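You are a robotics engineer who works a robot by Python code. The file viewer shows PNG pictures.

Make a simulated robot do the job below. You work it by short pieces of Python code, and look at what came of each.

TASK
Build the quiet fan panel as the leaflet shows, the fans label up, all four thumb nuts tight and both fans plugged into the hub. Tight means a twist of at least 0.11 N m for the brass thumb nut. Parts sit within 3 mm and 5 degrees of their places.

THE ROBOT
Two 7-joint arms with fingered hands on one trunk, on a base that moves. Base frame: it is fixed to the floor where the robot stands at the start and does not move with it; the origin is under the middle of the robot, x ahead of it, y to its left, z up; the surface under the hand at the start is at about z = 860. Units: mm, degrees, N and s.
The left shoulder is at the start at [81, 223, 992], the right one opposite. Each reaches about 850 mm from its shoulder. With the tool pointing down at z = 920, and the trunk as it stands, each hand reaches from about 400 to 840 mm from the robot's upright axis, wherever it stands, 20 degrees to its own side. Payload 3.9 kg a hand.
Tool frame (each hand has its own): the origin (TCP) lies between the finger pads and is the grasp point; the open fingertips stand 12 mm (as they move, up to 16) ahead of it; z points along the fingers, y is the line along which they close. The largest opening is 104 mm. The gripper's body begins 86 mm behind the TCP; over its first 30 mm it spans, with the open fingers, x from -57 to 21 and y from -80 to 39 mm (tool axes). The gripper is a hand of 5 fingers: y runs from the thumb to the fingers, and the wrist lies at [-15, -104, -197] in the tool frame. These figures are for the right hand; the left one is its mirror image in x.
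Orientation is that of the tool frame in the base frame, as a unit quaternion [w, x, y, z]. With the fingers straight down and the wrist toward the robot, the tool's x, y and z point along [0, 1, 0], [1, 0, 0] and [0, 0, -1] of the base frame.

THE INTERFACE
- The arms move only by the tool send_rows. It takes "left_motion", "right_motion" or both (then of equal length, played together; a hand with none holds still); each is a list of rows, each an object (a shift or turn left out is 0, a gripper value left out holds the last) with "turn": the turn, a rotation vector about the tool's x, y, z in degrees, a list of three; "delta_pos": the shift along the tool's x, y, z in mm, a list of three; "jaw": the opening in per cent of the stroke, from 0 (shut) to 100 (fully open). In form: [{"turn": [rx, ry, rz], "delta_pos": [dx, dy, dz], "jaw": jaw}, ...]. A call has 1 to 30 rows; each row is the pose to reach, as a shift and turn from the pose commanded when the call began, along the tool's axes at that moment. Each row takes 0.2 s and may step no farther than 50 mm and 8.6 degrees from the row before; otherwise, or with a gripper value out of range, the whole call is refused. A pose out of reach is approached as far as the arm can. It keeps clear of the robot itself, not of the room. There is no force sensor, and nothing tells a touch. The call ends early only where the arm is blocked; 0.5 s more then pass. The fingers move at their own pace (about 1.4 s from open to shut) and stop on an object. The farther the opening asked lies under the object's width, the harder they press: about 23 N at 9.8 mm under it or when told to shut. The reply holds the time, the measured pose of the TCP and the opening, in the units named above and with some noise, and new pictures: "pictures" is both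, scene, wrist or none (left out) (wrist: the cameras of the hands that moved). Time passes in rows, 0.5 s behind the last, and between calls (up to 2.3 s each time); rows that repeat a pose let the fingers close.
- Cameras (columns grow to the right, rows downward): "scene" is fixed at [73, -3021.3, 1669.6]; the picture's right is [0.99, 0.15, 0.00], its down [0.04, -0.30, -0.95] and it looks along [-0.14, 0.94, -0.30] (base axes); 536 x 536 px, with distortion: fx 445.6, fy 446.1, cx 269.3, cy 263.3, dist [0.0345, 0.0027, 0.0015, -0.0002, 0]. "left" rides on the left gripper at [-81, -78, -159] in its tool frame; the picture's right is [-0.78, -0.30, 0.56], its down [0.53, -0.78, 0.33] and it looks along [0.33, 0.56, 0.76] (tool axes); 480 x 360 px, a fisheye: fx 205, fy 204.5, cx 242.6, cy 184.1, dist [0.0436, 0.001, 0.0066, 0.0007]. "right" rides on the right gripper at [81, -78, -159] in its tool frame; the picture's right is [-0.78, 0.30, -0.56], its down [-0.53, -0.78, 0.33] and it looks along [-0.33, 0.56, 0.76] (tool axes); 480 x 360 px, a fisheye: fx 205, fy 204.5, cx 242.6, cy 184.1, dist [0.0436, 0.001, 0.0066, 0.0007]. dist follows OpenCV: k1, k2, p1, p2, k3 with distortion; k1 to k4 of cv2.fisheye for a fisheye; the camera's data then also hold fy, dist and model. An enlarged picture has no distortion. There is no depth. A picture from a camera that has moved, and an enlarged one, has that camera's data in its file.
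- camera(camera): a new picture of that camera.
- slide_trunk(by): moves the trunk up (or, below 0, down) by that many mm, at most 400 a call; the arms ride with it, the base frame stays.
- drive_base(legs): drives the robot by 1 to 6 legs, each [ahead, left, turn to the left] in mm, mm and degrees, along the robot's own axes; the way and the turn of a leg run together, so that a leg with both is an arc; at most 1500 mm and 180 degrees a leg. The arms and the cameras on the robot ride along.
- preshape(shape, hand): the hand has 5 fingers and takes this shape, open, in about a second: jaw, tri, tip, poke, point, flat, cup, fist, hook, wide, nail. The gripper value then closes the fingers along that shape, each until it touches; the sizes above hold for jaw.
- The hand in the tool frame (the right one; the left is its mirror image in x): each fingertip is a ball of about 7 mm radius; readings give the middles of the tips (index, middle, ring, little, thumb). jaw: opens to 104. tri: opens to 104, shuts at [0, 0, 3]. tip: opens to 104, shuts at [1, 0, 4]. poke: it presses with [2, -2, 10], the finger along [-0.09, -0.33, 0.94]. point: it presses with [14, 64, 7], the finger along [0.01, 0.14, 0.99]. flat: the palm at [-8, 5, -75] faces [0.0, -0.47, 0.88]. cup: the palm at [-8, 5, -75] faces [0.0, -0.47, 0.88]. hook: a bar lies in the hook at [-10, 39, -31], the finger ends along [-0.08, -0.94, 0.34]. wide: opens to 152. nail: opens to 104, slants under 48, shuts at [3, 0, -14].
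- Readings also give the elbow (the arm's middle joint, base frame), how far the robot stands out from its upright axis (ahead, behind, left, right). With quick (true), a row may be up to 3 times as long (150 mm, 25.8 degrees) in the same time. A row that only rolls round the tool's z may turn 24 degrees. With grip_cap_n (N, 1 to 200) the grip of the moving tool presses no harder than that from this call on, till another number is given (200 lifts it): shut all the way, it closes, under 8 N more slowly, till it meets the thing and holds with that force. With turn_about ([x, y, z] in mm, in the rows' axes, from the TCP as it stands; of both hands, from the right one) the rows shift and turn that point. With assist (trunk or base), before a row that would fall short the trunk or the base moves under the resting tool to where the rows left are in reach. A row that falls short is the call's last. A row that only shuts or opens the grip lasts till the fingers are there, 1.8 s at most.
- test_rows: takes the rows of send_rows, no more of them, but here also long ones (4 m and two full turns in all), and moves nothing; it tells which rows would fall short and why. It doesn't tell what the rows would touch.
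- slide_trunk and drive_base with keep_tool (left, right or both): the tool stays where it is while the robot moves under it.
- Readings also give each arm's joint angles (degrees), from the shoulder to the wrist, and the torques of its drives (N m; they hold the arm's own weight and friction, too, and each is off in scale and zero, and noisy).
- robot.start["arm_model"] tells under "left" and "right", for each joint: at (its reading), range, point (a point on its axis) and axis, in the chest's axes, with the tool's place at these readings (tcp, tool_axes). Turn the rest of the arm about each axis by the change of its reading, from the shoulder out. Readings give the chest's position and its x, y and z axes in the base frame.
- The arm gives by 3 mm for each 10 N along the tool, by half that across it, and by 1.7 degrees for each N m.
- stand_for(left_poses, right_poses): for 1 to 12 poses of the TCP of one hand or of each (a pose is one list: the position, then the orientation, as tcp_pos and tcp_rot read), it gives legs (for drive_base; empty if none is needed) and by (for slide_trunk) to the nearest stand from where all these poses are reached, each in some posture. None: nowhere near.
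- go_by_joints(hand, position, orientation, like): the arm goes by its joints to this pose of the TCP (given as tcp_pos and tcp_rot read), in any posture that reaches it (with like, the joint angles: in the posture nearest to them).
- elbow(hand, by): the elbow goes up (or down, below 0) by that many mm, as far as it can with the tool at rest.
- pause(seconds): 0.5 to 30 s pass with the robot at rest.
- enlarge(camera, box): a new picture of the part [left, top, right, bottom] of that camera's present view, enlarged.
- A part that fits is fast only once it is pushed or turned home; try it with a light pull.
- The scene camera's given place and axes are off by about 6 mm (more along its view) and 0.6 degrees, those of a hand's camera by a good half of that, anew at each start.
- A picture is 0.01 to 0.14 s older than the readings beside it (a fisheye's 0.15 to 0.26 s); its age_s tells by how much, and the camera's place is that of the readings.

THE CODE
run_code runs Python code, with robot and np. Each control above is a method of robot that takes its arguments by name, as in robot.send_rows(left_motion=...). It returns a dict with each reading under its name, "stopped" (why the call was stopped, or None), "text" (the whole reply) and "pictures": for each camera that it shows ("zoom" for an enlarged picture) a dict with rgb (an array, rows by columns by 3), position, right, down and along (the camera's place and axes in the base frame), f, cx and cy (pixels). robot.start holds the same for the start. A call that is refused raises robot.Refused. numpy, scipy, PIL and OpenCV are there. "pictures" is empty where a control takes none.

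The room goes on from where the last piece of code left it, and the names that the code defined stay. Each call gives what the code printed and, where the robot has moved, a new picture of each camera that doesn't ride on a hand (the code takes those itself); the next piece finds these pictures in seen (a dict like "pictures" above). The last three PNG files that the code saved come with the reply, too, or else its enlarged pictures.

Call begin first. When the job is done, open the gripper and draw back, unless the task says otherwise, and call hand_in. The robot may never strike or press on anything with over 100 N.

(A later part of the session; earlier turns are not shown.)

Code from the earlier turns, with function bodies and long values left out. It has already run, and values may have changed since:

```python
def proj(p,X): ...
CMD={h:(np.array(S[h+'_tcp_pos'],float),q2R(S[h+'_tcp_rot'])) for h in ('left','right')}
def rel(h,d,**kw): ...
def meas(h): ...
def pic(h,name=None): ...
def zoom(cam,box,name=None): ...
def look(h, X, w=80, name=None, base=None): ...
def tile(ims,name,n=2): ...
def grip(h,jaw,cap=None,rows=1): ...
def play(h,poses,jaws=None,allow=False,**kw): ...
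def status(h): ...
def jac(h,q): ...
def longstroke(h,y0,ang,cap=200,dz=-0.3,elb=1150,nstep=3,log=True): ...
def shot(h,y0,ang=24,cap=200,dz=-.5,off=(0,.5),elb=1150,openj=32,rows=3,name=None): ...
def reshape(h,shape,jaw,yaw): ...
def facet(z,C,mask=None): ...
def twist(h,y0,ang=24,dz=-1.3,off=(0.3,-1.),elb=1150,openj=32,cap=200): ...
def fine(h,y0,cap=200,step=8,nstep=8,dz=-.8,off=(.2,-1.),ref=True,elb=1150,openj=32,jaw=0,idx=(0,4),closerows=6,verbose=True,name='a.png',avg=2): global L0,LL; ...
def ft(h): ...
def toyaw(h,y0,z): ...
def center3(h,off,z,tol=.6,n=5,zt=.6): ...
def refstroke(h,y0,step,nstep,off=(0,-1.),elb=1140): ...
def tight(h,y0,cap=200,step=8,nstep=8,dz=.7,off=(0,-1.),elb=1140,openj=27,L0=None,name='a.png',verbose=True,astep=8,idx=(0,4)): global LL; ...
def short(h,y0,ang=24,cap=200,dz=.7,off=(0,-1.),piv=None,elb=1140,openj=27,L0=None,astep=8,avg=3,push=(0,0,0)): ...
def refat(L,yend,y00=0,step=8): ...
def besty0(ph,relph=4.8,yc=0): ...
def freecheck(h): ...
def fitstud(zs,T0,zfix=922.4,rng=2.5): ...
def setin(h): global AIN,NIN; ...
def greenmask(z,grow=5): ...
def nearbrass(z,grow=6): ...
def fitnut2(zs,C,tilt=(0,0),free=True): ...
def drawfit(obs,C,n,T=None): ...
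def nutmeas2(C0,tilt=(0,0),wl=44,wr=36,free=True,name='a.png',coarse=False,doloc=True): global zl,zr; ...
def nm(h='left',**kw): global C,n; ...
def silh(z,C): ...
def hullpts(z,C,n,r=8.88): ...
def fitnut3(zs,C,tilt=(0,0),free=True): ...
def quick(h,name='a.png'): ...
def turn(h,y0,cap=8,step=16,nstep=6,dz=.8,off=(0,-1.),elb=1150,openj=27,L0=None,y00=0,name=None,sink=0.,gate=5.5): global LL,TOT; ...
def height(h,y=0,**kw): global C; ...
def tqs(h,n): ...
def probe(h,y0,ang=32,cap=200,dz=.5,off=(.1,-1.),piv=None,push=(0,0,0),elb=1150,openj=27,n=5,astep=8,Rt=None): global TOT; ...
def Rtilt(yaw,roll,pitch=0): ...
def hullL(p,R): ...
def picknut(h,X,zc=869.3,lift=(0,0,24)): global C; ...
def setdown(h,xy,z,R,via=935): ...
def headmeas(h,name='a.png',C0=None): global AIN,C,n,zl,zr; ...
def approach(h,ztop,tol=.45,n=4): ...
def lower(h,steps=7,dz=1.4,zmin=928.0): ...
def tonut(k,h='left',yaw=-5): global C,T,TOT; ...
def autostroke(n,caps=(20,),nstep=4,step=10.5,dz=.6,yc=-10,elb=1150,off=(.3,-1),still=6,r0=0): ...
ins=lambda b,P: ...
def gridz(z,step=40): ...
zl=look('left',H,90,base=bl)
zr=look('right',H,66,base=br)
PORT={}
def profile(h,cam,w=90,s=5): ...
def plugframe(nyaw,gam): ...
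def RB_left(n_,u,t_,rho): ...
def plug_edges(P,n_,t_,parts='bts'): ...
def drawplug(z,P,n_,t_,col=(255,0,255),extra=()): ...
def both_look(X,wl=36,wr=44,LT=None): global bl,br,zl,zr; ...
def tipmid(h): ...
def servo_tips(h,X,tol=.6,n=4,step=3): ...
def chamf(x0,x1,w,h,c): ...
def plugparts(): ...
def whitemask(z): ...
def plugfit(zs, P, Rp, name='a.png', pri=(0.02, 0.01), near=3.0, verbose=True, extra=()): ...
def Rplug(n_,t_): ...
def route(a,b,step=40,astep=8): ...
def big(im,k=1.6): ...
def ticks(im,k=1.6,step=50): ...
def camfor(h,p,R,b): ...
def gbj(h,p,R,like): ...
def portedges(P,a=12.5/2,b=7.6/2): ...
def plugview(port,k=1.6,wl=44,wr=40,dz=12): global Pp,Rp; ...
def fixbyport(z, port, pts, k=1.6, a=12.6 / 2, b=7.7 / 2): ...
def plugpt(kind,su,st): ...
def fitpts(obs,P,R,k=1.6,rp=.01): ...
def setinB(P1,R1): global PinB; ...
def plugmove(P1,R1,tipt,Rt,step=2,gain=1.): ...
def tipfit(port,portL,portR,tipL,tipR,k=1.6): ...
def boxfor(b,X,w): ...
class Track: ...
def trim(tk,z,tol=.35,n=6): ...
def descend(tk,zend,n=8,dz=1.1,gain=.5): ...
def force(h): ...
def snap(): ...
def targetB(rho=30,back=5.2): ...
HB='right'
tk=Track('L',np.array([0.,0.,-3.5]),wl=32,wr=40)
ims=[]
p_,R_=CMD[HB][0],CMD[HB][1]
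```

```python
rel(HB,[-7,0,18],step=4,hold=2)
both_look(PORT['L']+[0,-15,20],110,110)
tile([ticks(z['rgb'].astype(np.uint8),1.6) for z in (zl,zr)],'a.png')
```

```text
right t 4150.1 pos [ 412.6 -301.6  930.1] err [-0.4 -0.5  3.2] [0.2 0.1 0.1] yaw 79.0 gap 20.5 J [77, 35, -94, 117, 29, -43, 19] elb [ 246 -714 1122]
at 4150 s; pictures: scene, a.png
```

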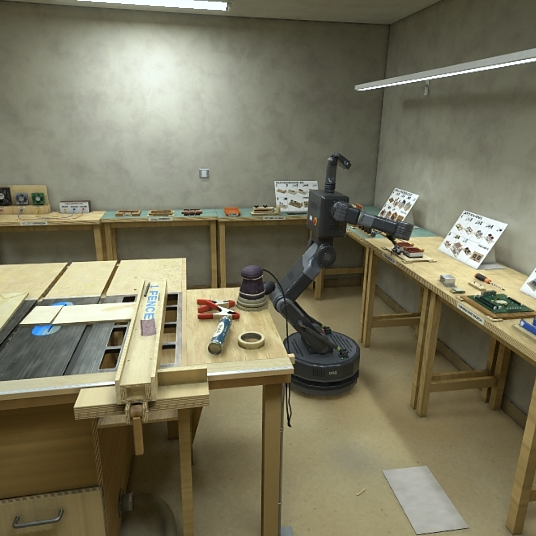

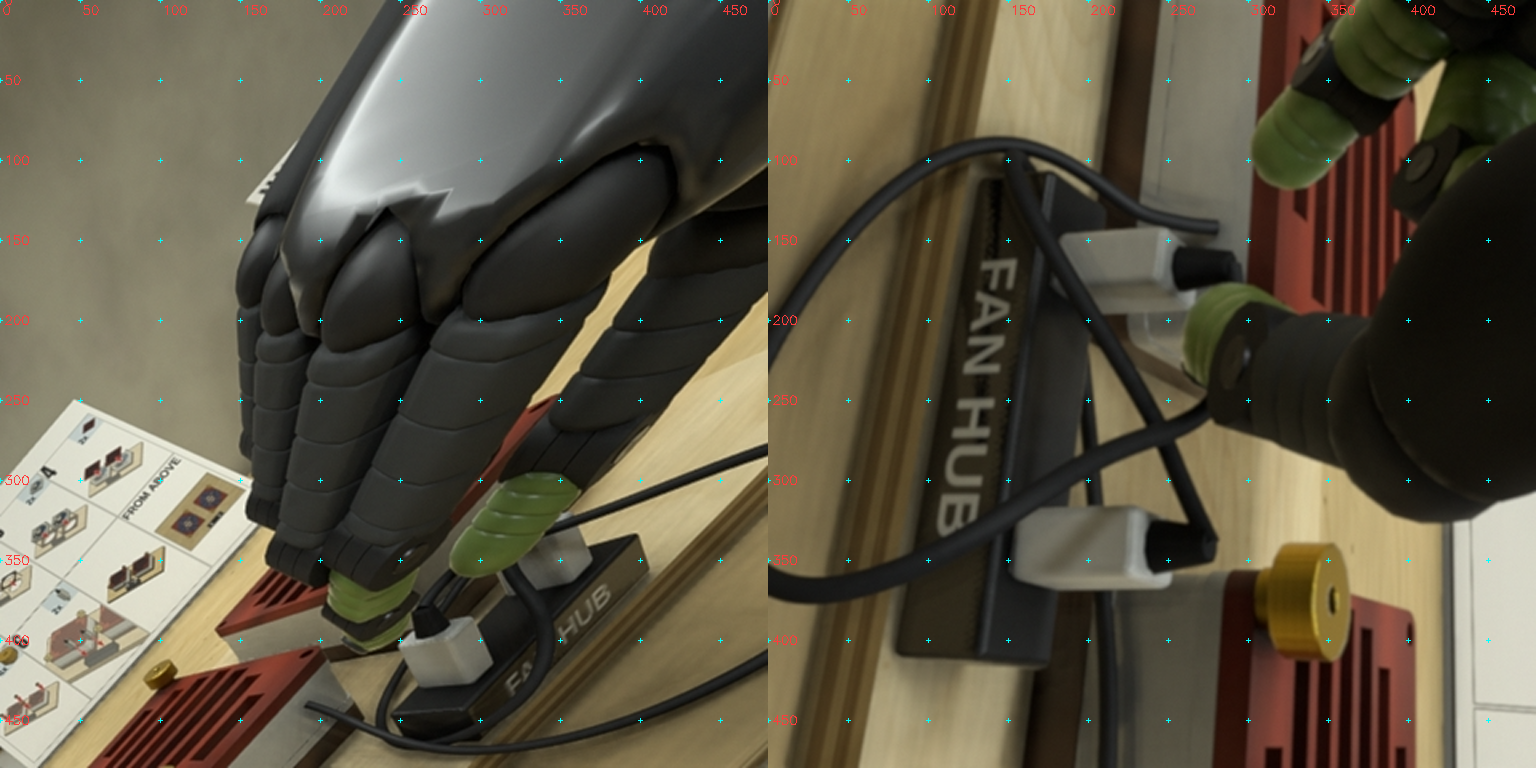

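```python
rel(HB,[-10,-10,70],step=8,hold=2)
both_look(np.array([470,-325,900.]),150,150)
tile([ticks(z['rgb'].astype(np.uint8),1.6) for z in (zl,zr)],'a.png')
both_look(np.array([422,-324,897.]),50,50)
tile([ticks(z['rgb'].astype(np.uint8),1.6) for z in (zl,zr)],'b.png')
```

```text
right t 4152.6 pos [ 402.8 -310.5  998.5] err [-0.2  0.6  1.6] [0.2 0.1 0.1] yaw 79.0 gap 20.5 J [87, 38, -92, 123, 40, -47, 17] elb [ 245 -729 1168]
at 4153 s; pictures: scene, a.png, b.png
```

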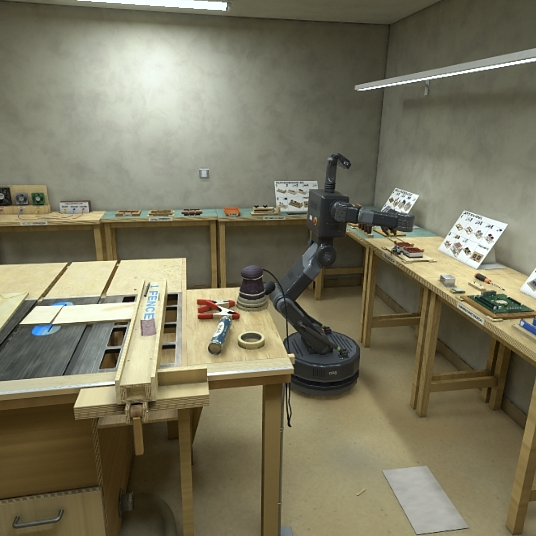

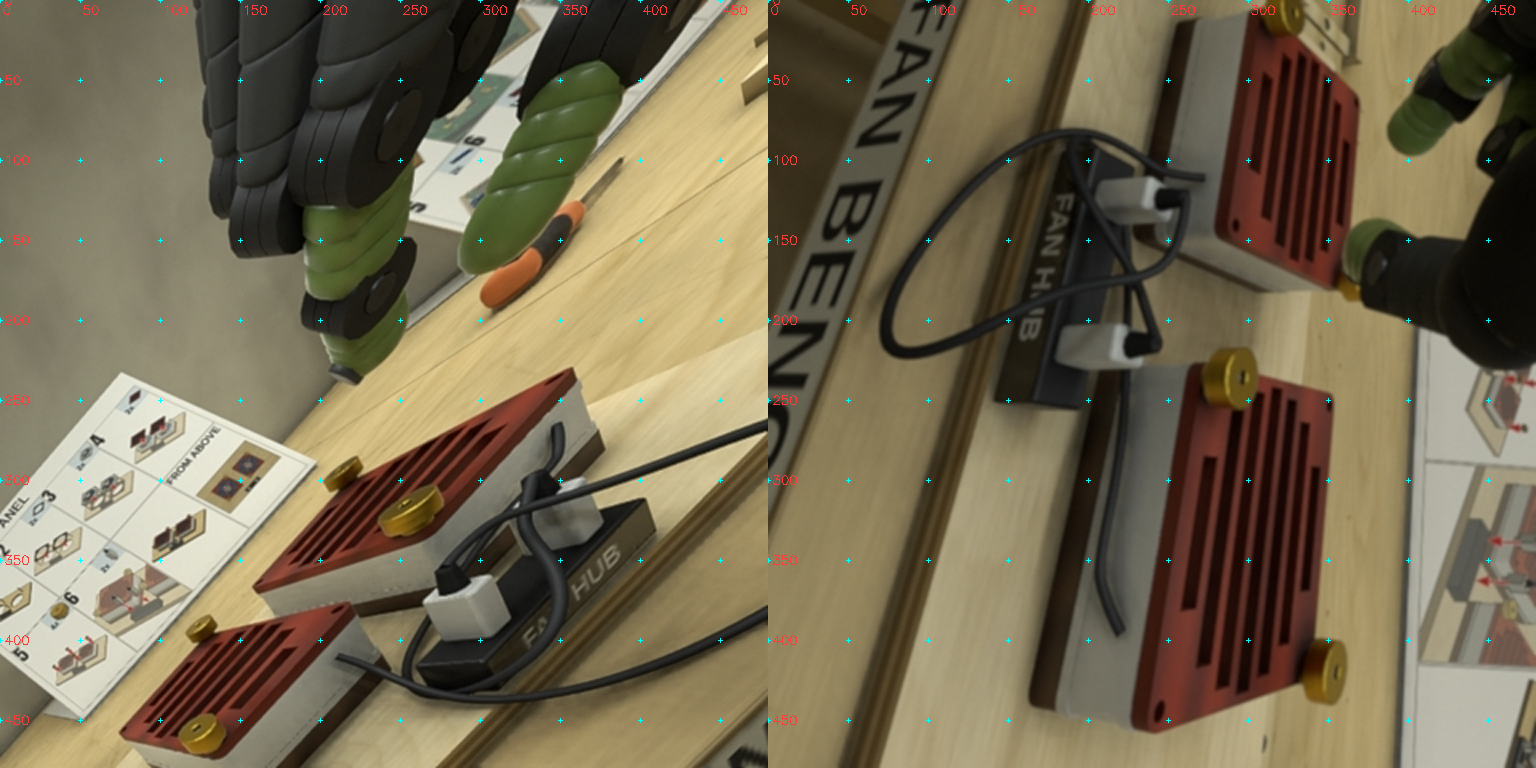

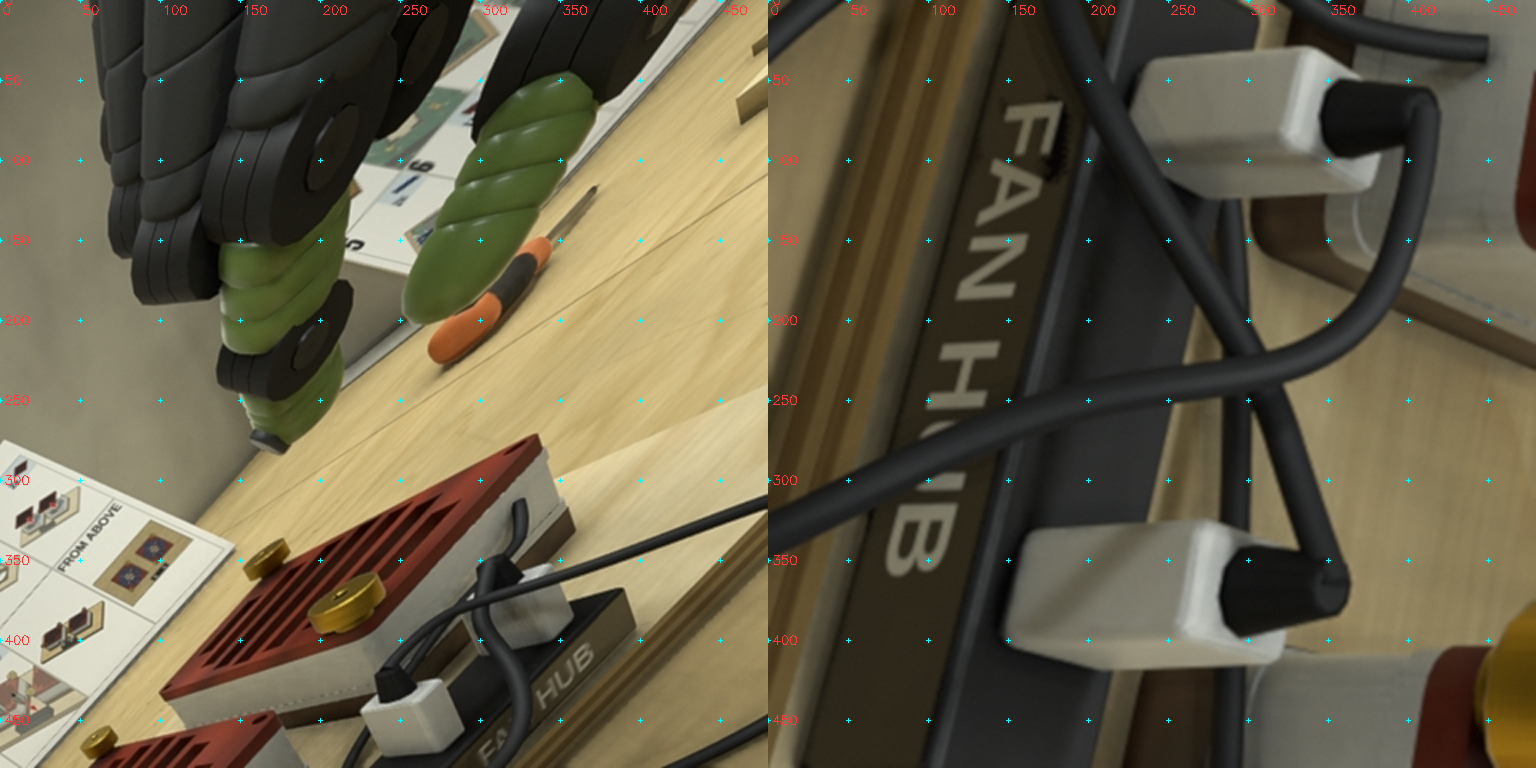

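```python
status('left'); status('right')
bl=pic('left'); br=pic('right')
print(proj(bl,np.array([422,-324,897.])), zl['f'], zr['f'], bl['position'])
tile([ticks(z['rgb'].astype(np.uint8),1.6) for z in (bl,br)],'a.png')
```

```text
left t 4152.6 pos [ 483.9 -109.9  947.2] err [-1.1  0.1  2.2] [0.1 0.2 0.3] yaw -24.7 gap 25.5 J [70, 62, -92, 117, -7, -38, 81] elb [ 117  186 1128]
right t 4152.6 pos [ 402.8 -310.5  998.5] err [-0.2  0.6  1.6] [0.2 0.1 0.1] yaw 79.0 gap 20.5 J [87, 38, -92, 123, 40, -47, 17] elb [ 245 -729 1168]
[441.19799295 106.19989031] 265.6 1641.1 [ 304.79809635 -149.79067057 1021.72522044]
at 4153 s; pictures: a.png
```

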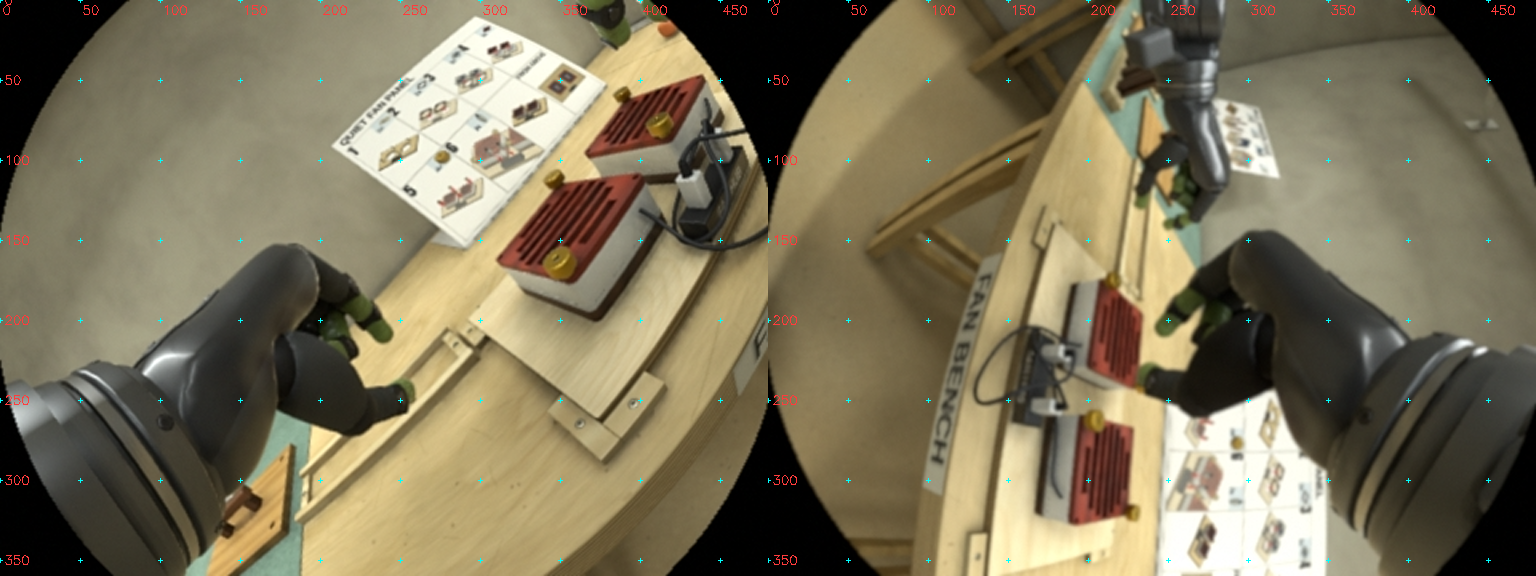

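```python
z1=zoom('left',[205,5,385,160]); z2=zoom('left',[285,60,355,130]); z3=zoom('left',[325,25,380,80]); z4=zoom('right',[240,235,360,355])
tile([ticks(z['rgb'].astype(np.uint8),1.6) for z in (z1,z4)],'a.png')
tile([ticks(z['rgb'].astype(np.uint8),1.6) for z in (z2,z3)],'b.png')
```

```text
at 4153 s; pictures: a.png, b.png
```

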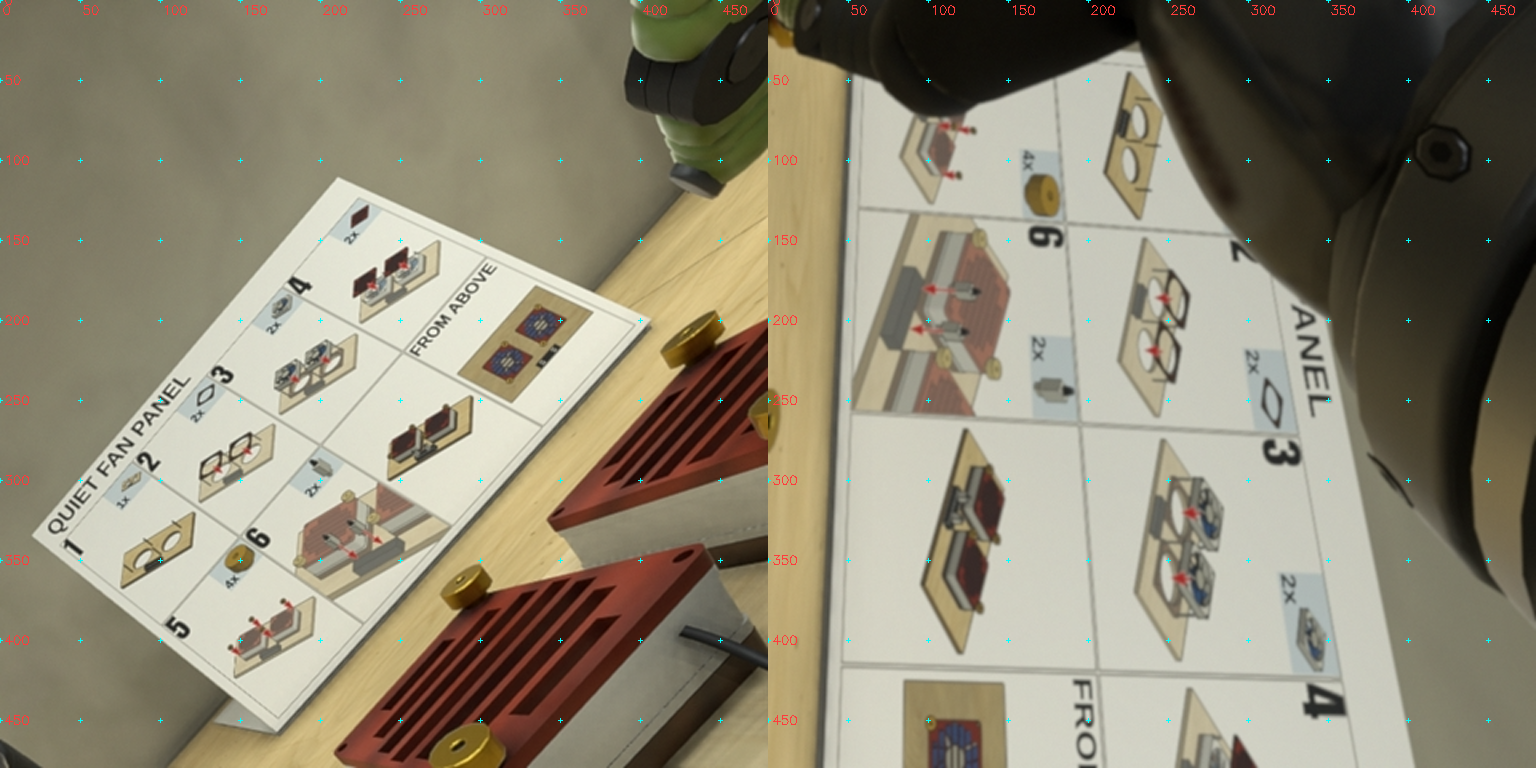

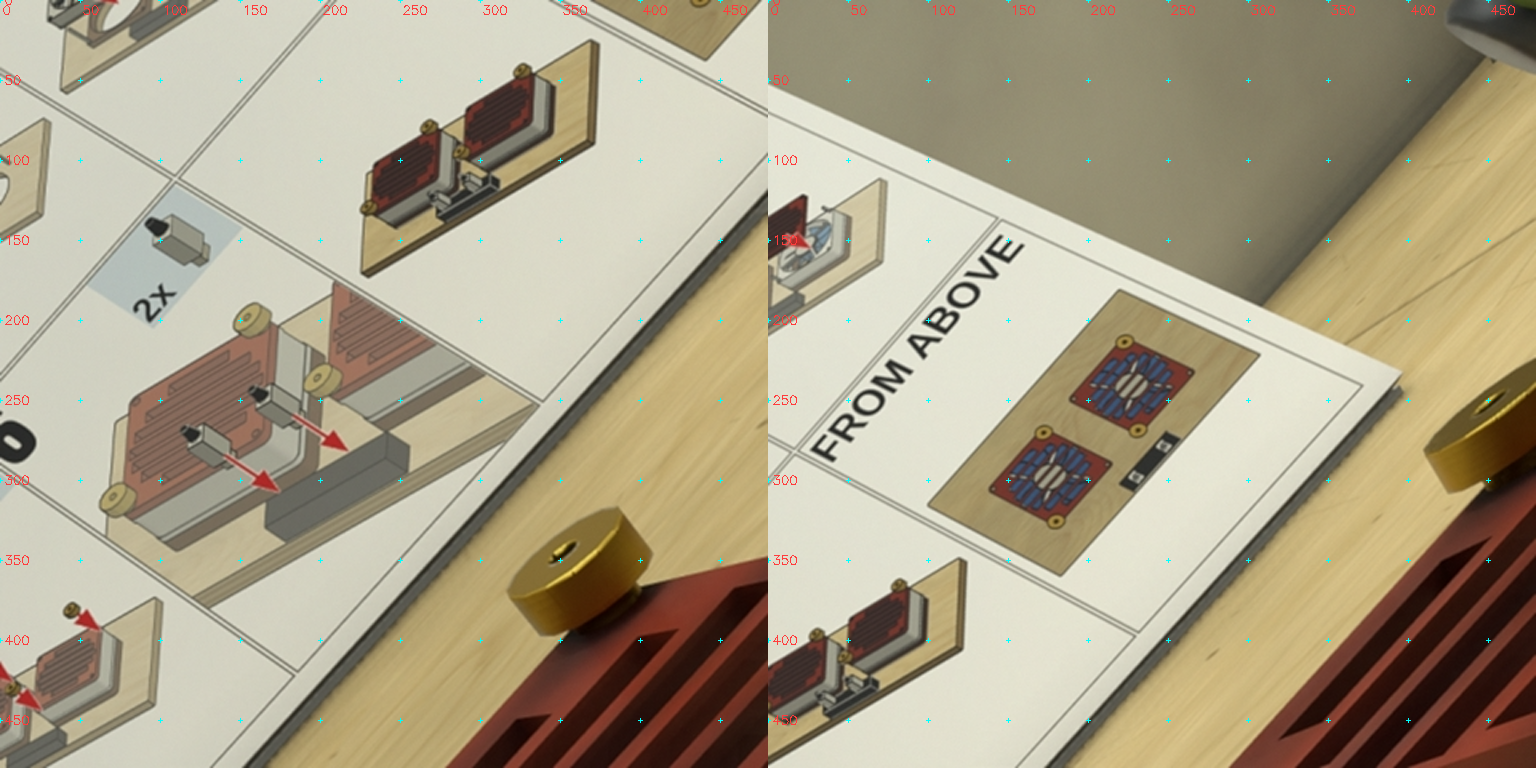

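```python
zs=[look('left',np.array([422,-302,893.]),34),look('left',np.array([422,-346,893.]),30)]
zn=[look('right',np.array([457,-349,917.]),36),look('right',np.array([540,-431,917.]),30),look('left',np.array([456,-216,917.]),36),look('left',np.array([539,-299,917.]),30)]
tile([ticks(z['rgb'].astype(np.uint8),1.6) for z in zs],'a.png')
tile([z['rgb'].astype(np.uint8) for z in zn],'b.png')
rel('left',[-20,0,120],step=15,hold=2)
rel('right',[0,-20,70],step=15,hold=2)
bl=pic('left'); br=pic('right')
tile([ticks(z['rgb'].astype(np.uint8),1.6) for z in (bl,br)],'c.png')
```

```text
left t 4154.9 pos [ 462.4 -110.  1067.3] err [-2.6  0.   2.3] [0.1 0.2 0.3] yaw -24.7 gap 25.5 J [88, 68, -90, 127, 19, -44, 65] elb [  98  199 1184]
right t 4156.7 pos [ 405.  -330.3 1067.9] err [2.  0.8 1. ] [0.2 0.1 0.1] yaw 79.0 gap 20.5 J [96, 41, -88, 124, 55, -48, 11] elb [ 238 -741 1213]
at 4157 s; pictures: scene, a.png, b.png, c.png
```

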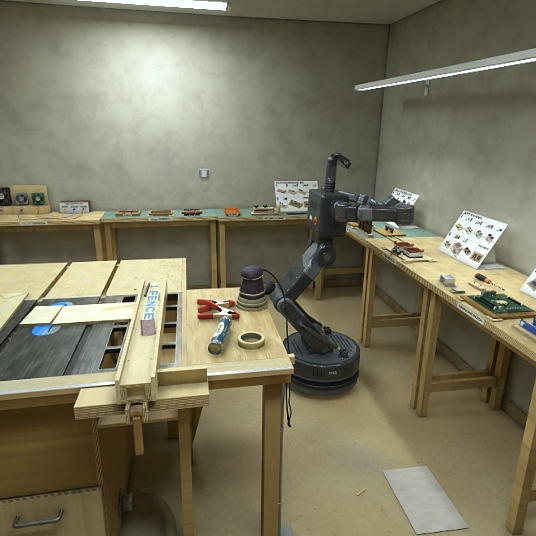

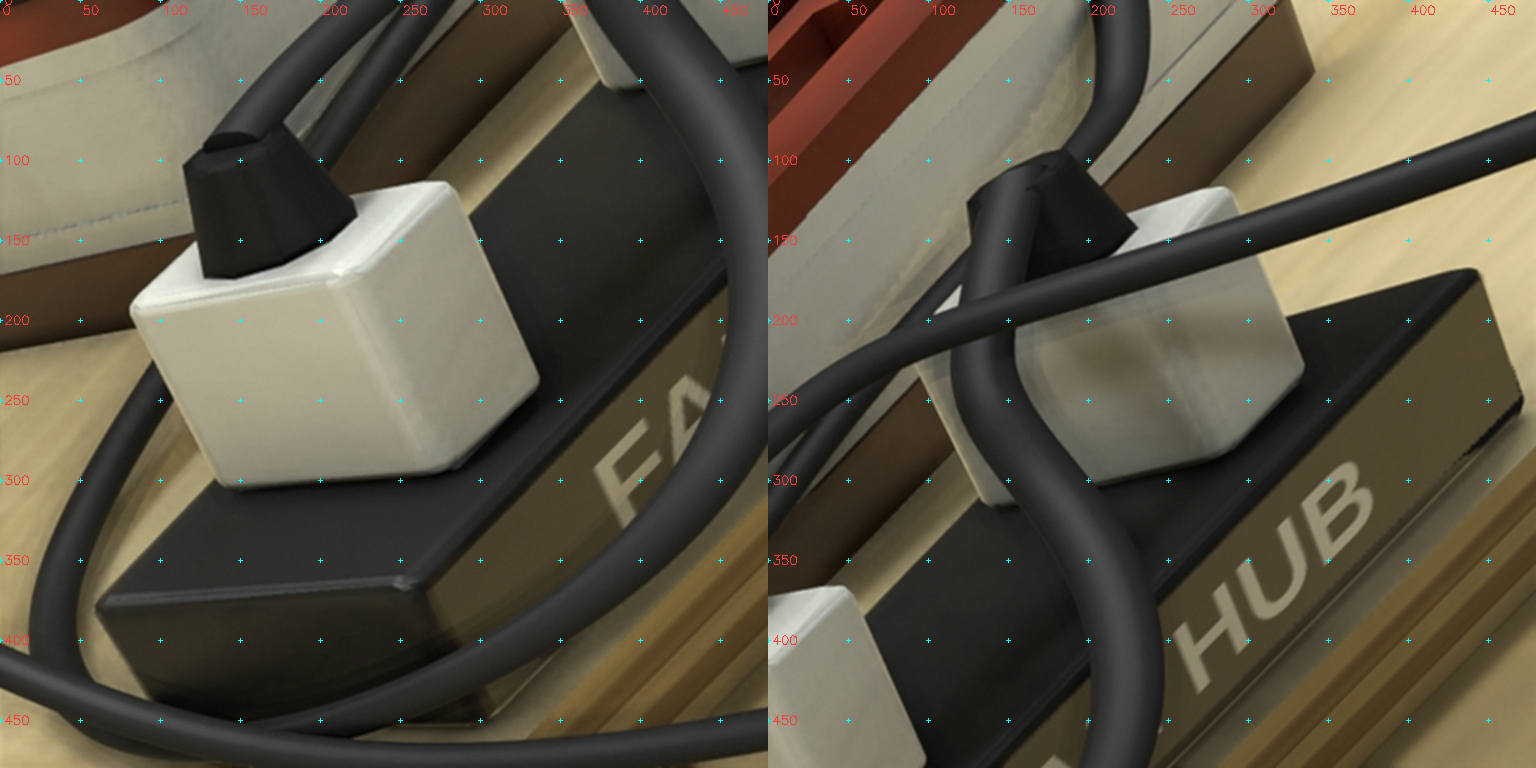

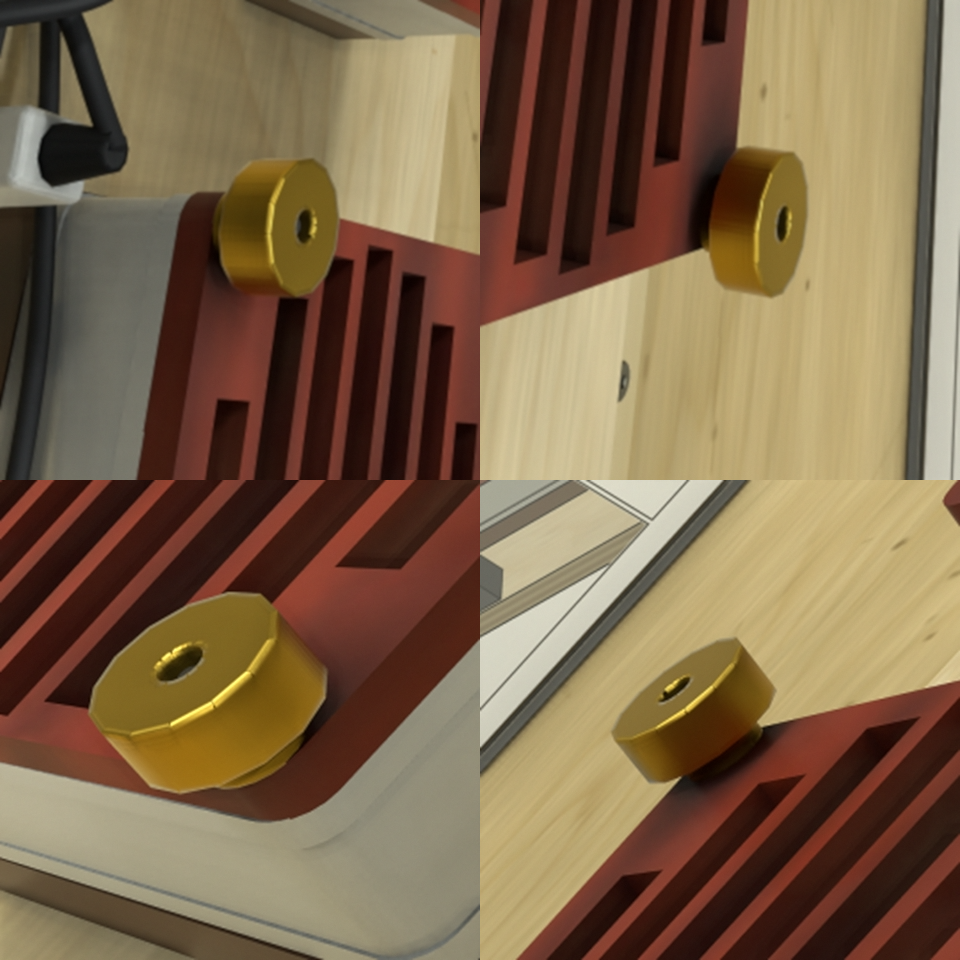

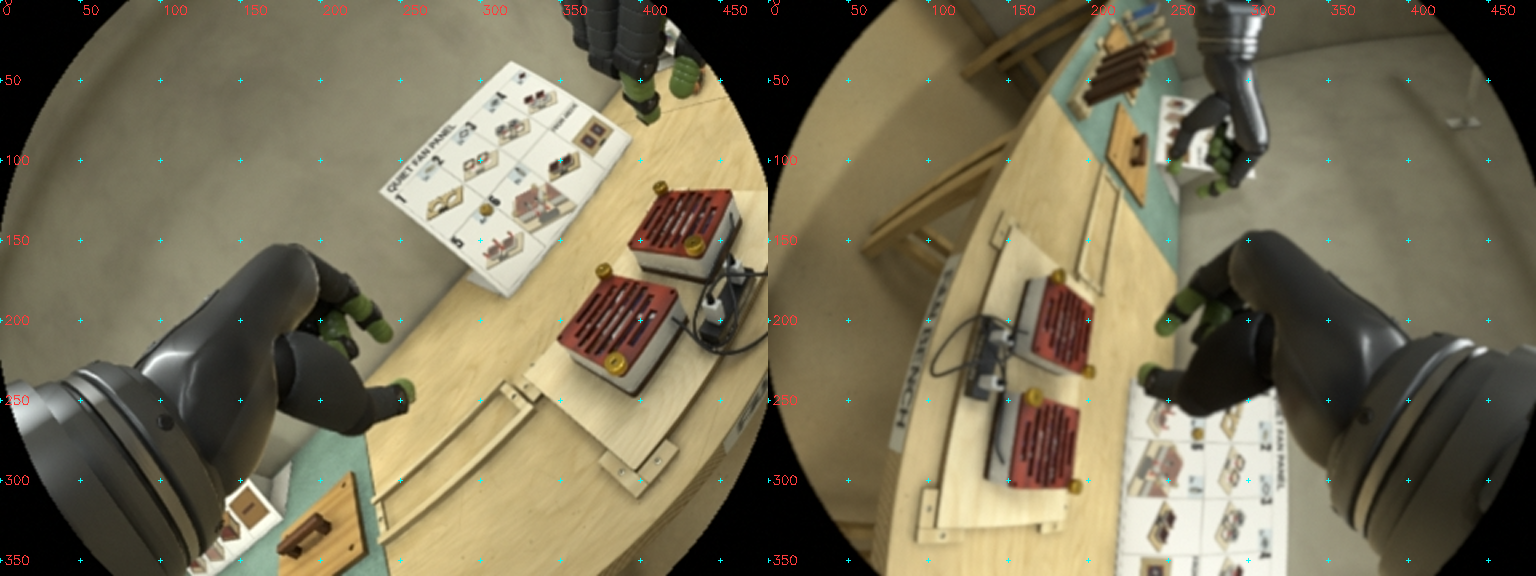

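```python
grip('left',70,cap=200,rows=2); grip('right',70,cap=200,rows=2)
rel('right',[-15,-30,30],step=15,hold=2)
rel('left',[-15,0,30],step=15,hold=2)
robot.pause(seconds=5)
bl=pic('left'); br=pic('right')
za=look('right',np.array([480,-325,900.]),130,base=br); zb=look('right',np.array([440,200,930.]),70,base=br)
tile([ticks(z['rgb'].astype(np.uint8),1.6) for z in (za,zb)],'a.png')
zc=zoom('scene',[345,185,465,305]); zd=look('left',np.array([480,-310,900.]),100,base=bl)
tile([ticks(z['rgb'].astype(np.uint8),1.4) for z in (zc,)],'b.png')
tile([ticks(z['rgb'].astype(np.uint8),1.6) for z in (zd,)],'c.png')
```

```text
left t 4157.8 pos [ 462.2 -110.3 1066.8] err [-2.8 -0.3  1.8] [0.1 0.2 0.3] yaw -24.7 gap 74.1 J [88, 68, -90, 127, 19, -44, 65] elb [  99  199 1184]
right t 4159.2 pos [ 404.9 -330.2 1067.6] err [1.9 0.9 0.7] [0.2 0.1 0.1] yaw 79.0 gap 71.7 J [96, 41, -88, 124, 55, -48, 11] elb [ 232 -740 1214]
right t 4160.5 pos [ 388.1 -359.5 1096.8] err [ 0.1  1.6 -0.1] [0.2 0.1 0.1] yaw 79.0 gap 71.7 J [100, 48, -86, 128, 63, -49, 7] elb [ 213 -771 1226]
left t 4161.5 pos [ 449.5 -110.6 1096.5] err [-0.5 -0.6  1.5] [0.2 0.1 0.3] yaw -24.8 gap 74.1 J [92, 69, -89, 130, 25, -46, 62] elb [  91  203 1195]
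at 4167 s; pictures: scene, a.png, b.png, c.png
```

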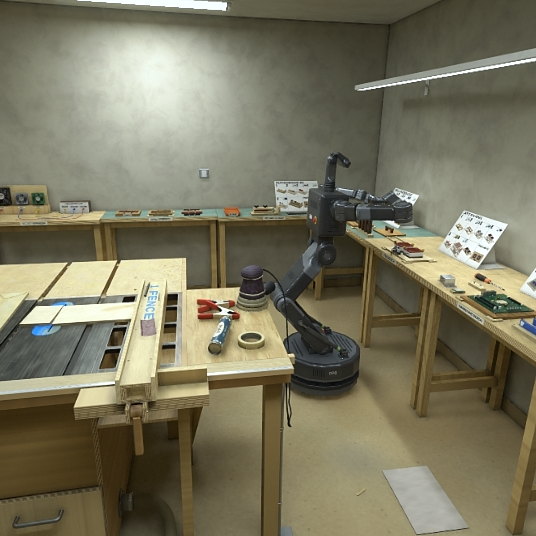

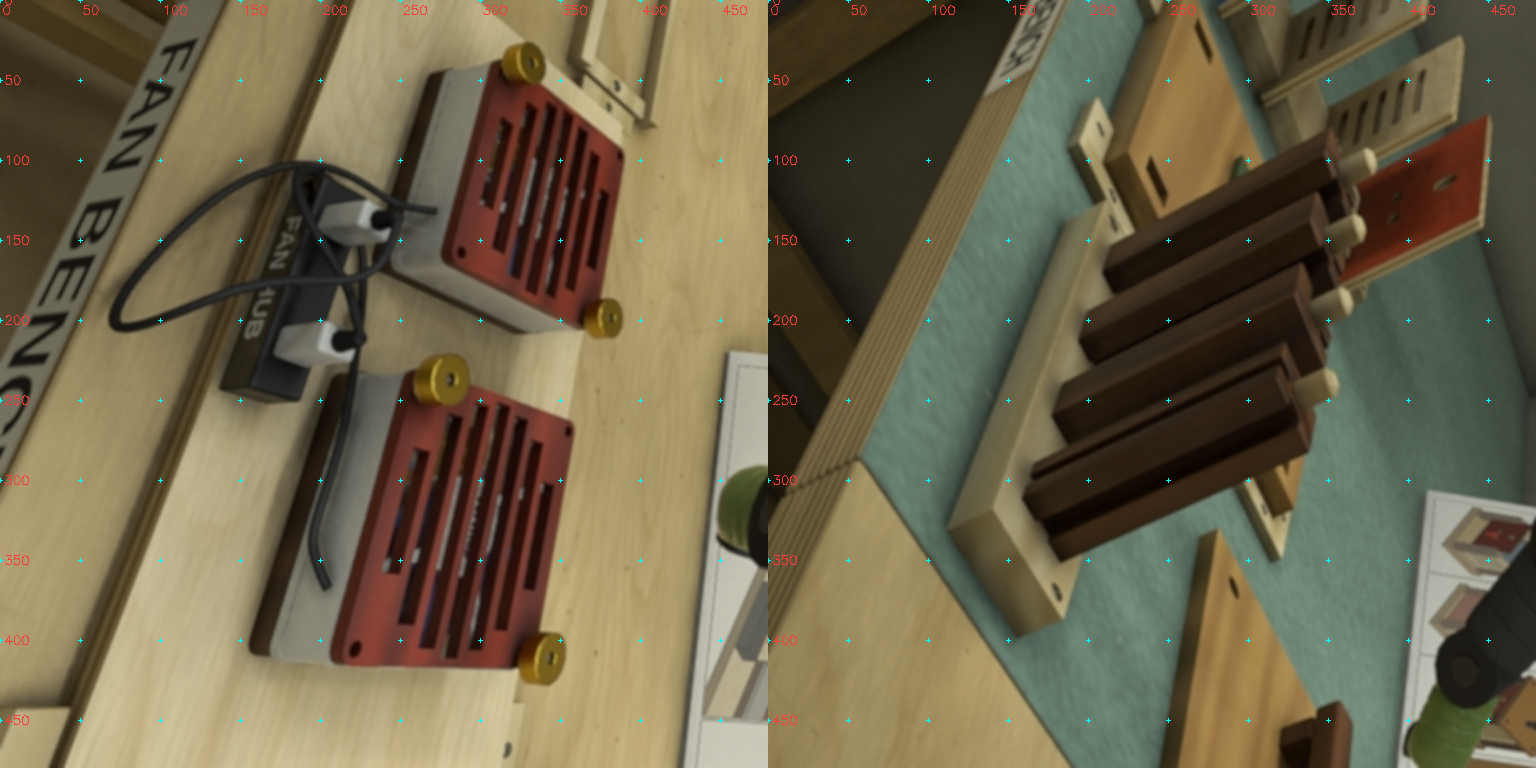

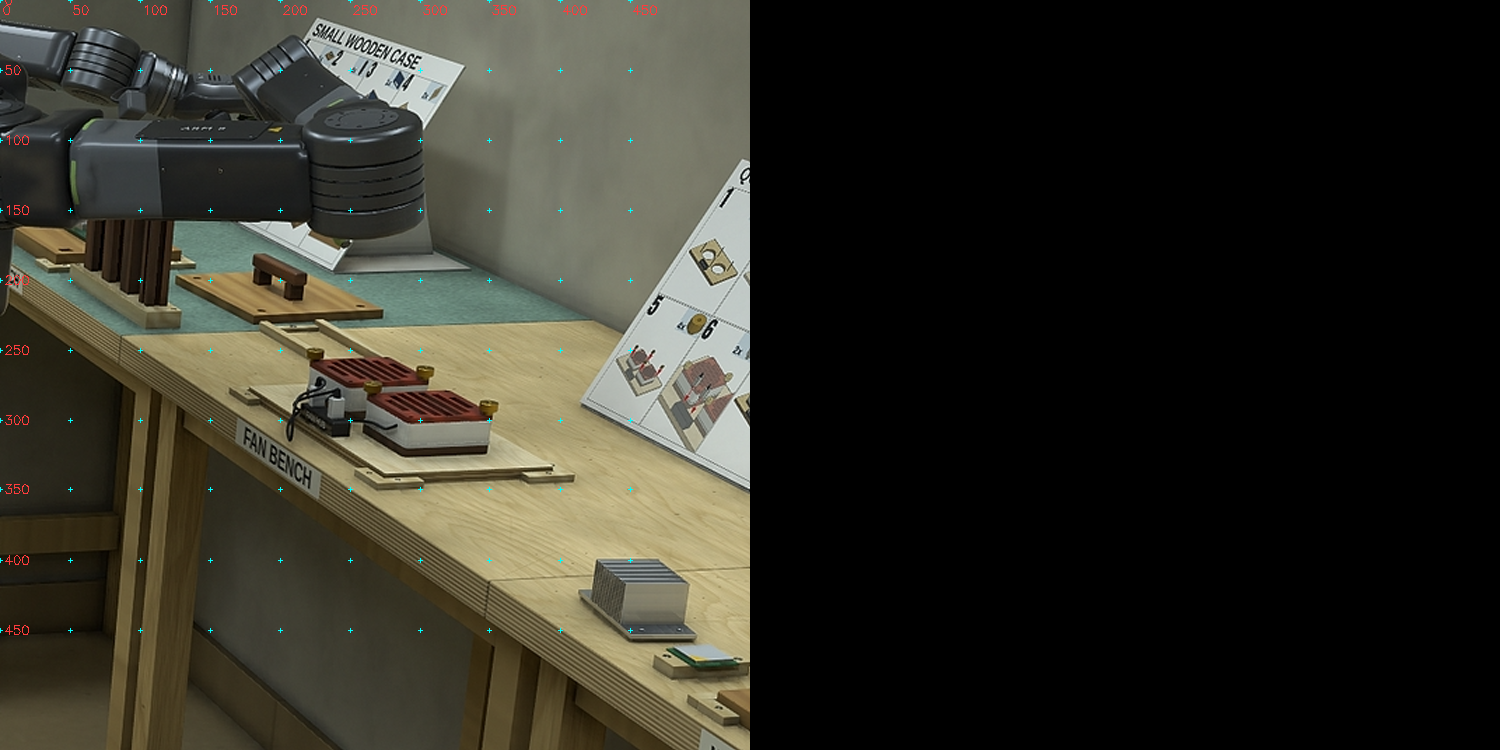

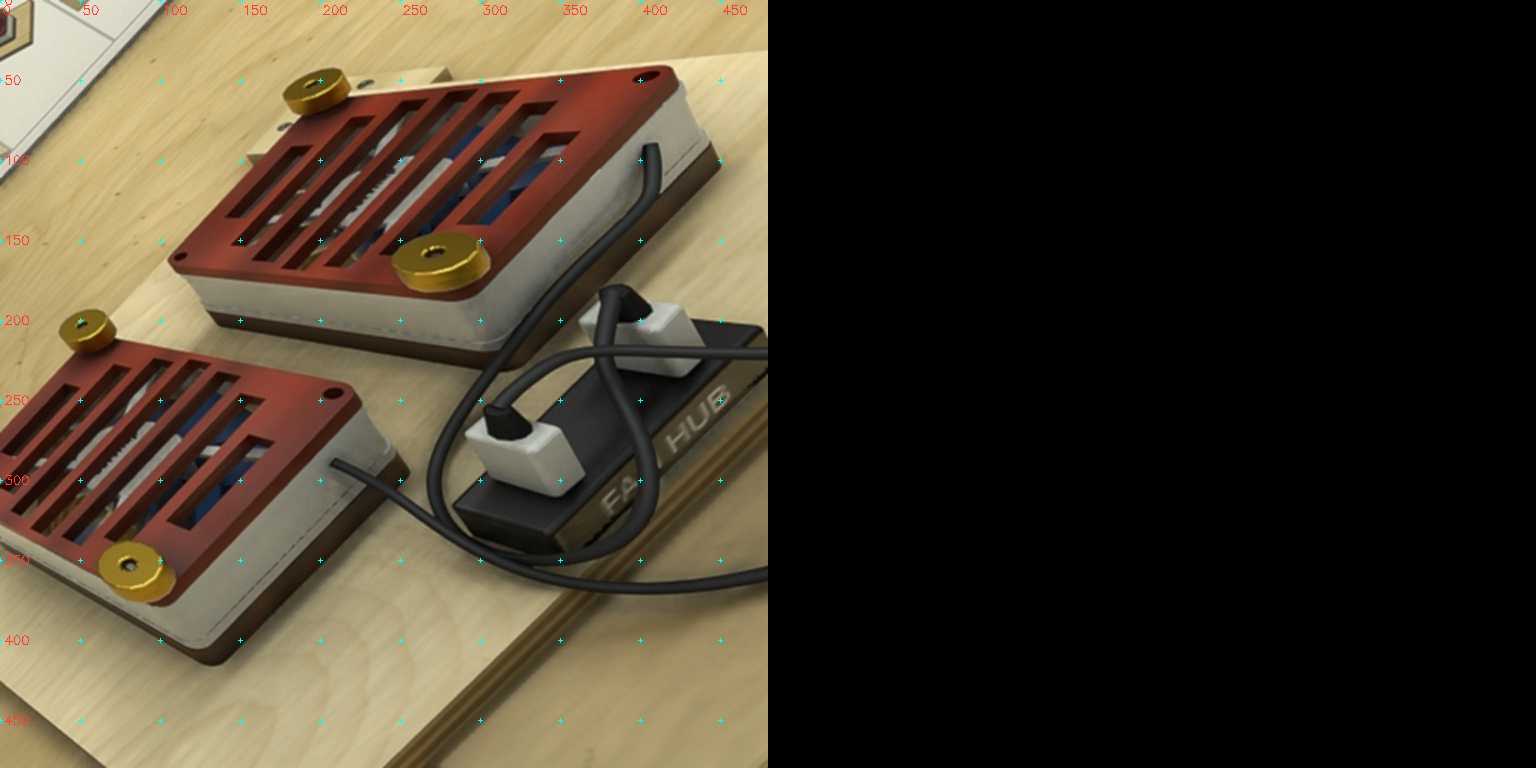

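Request:
hand_in()

```text
Handed in.
```

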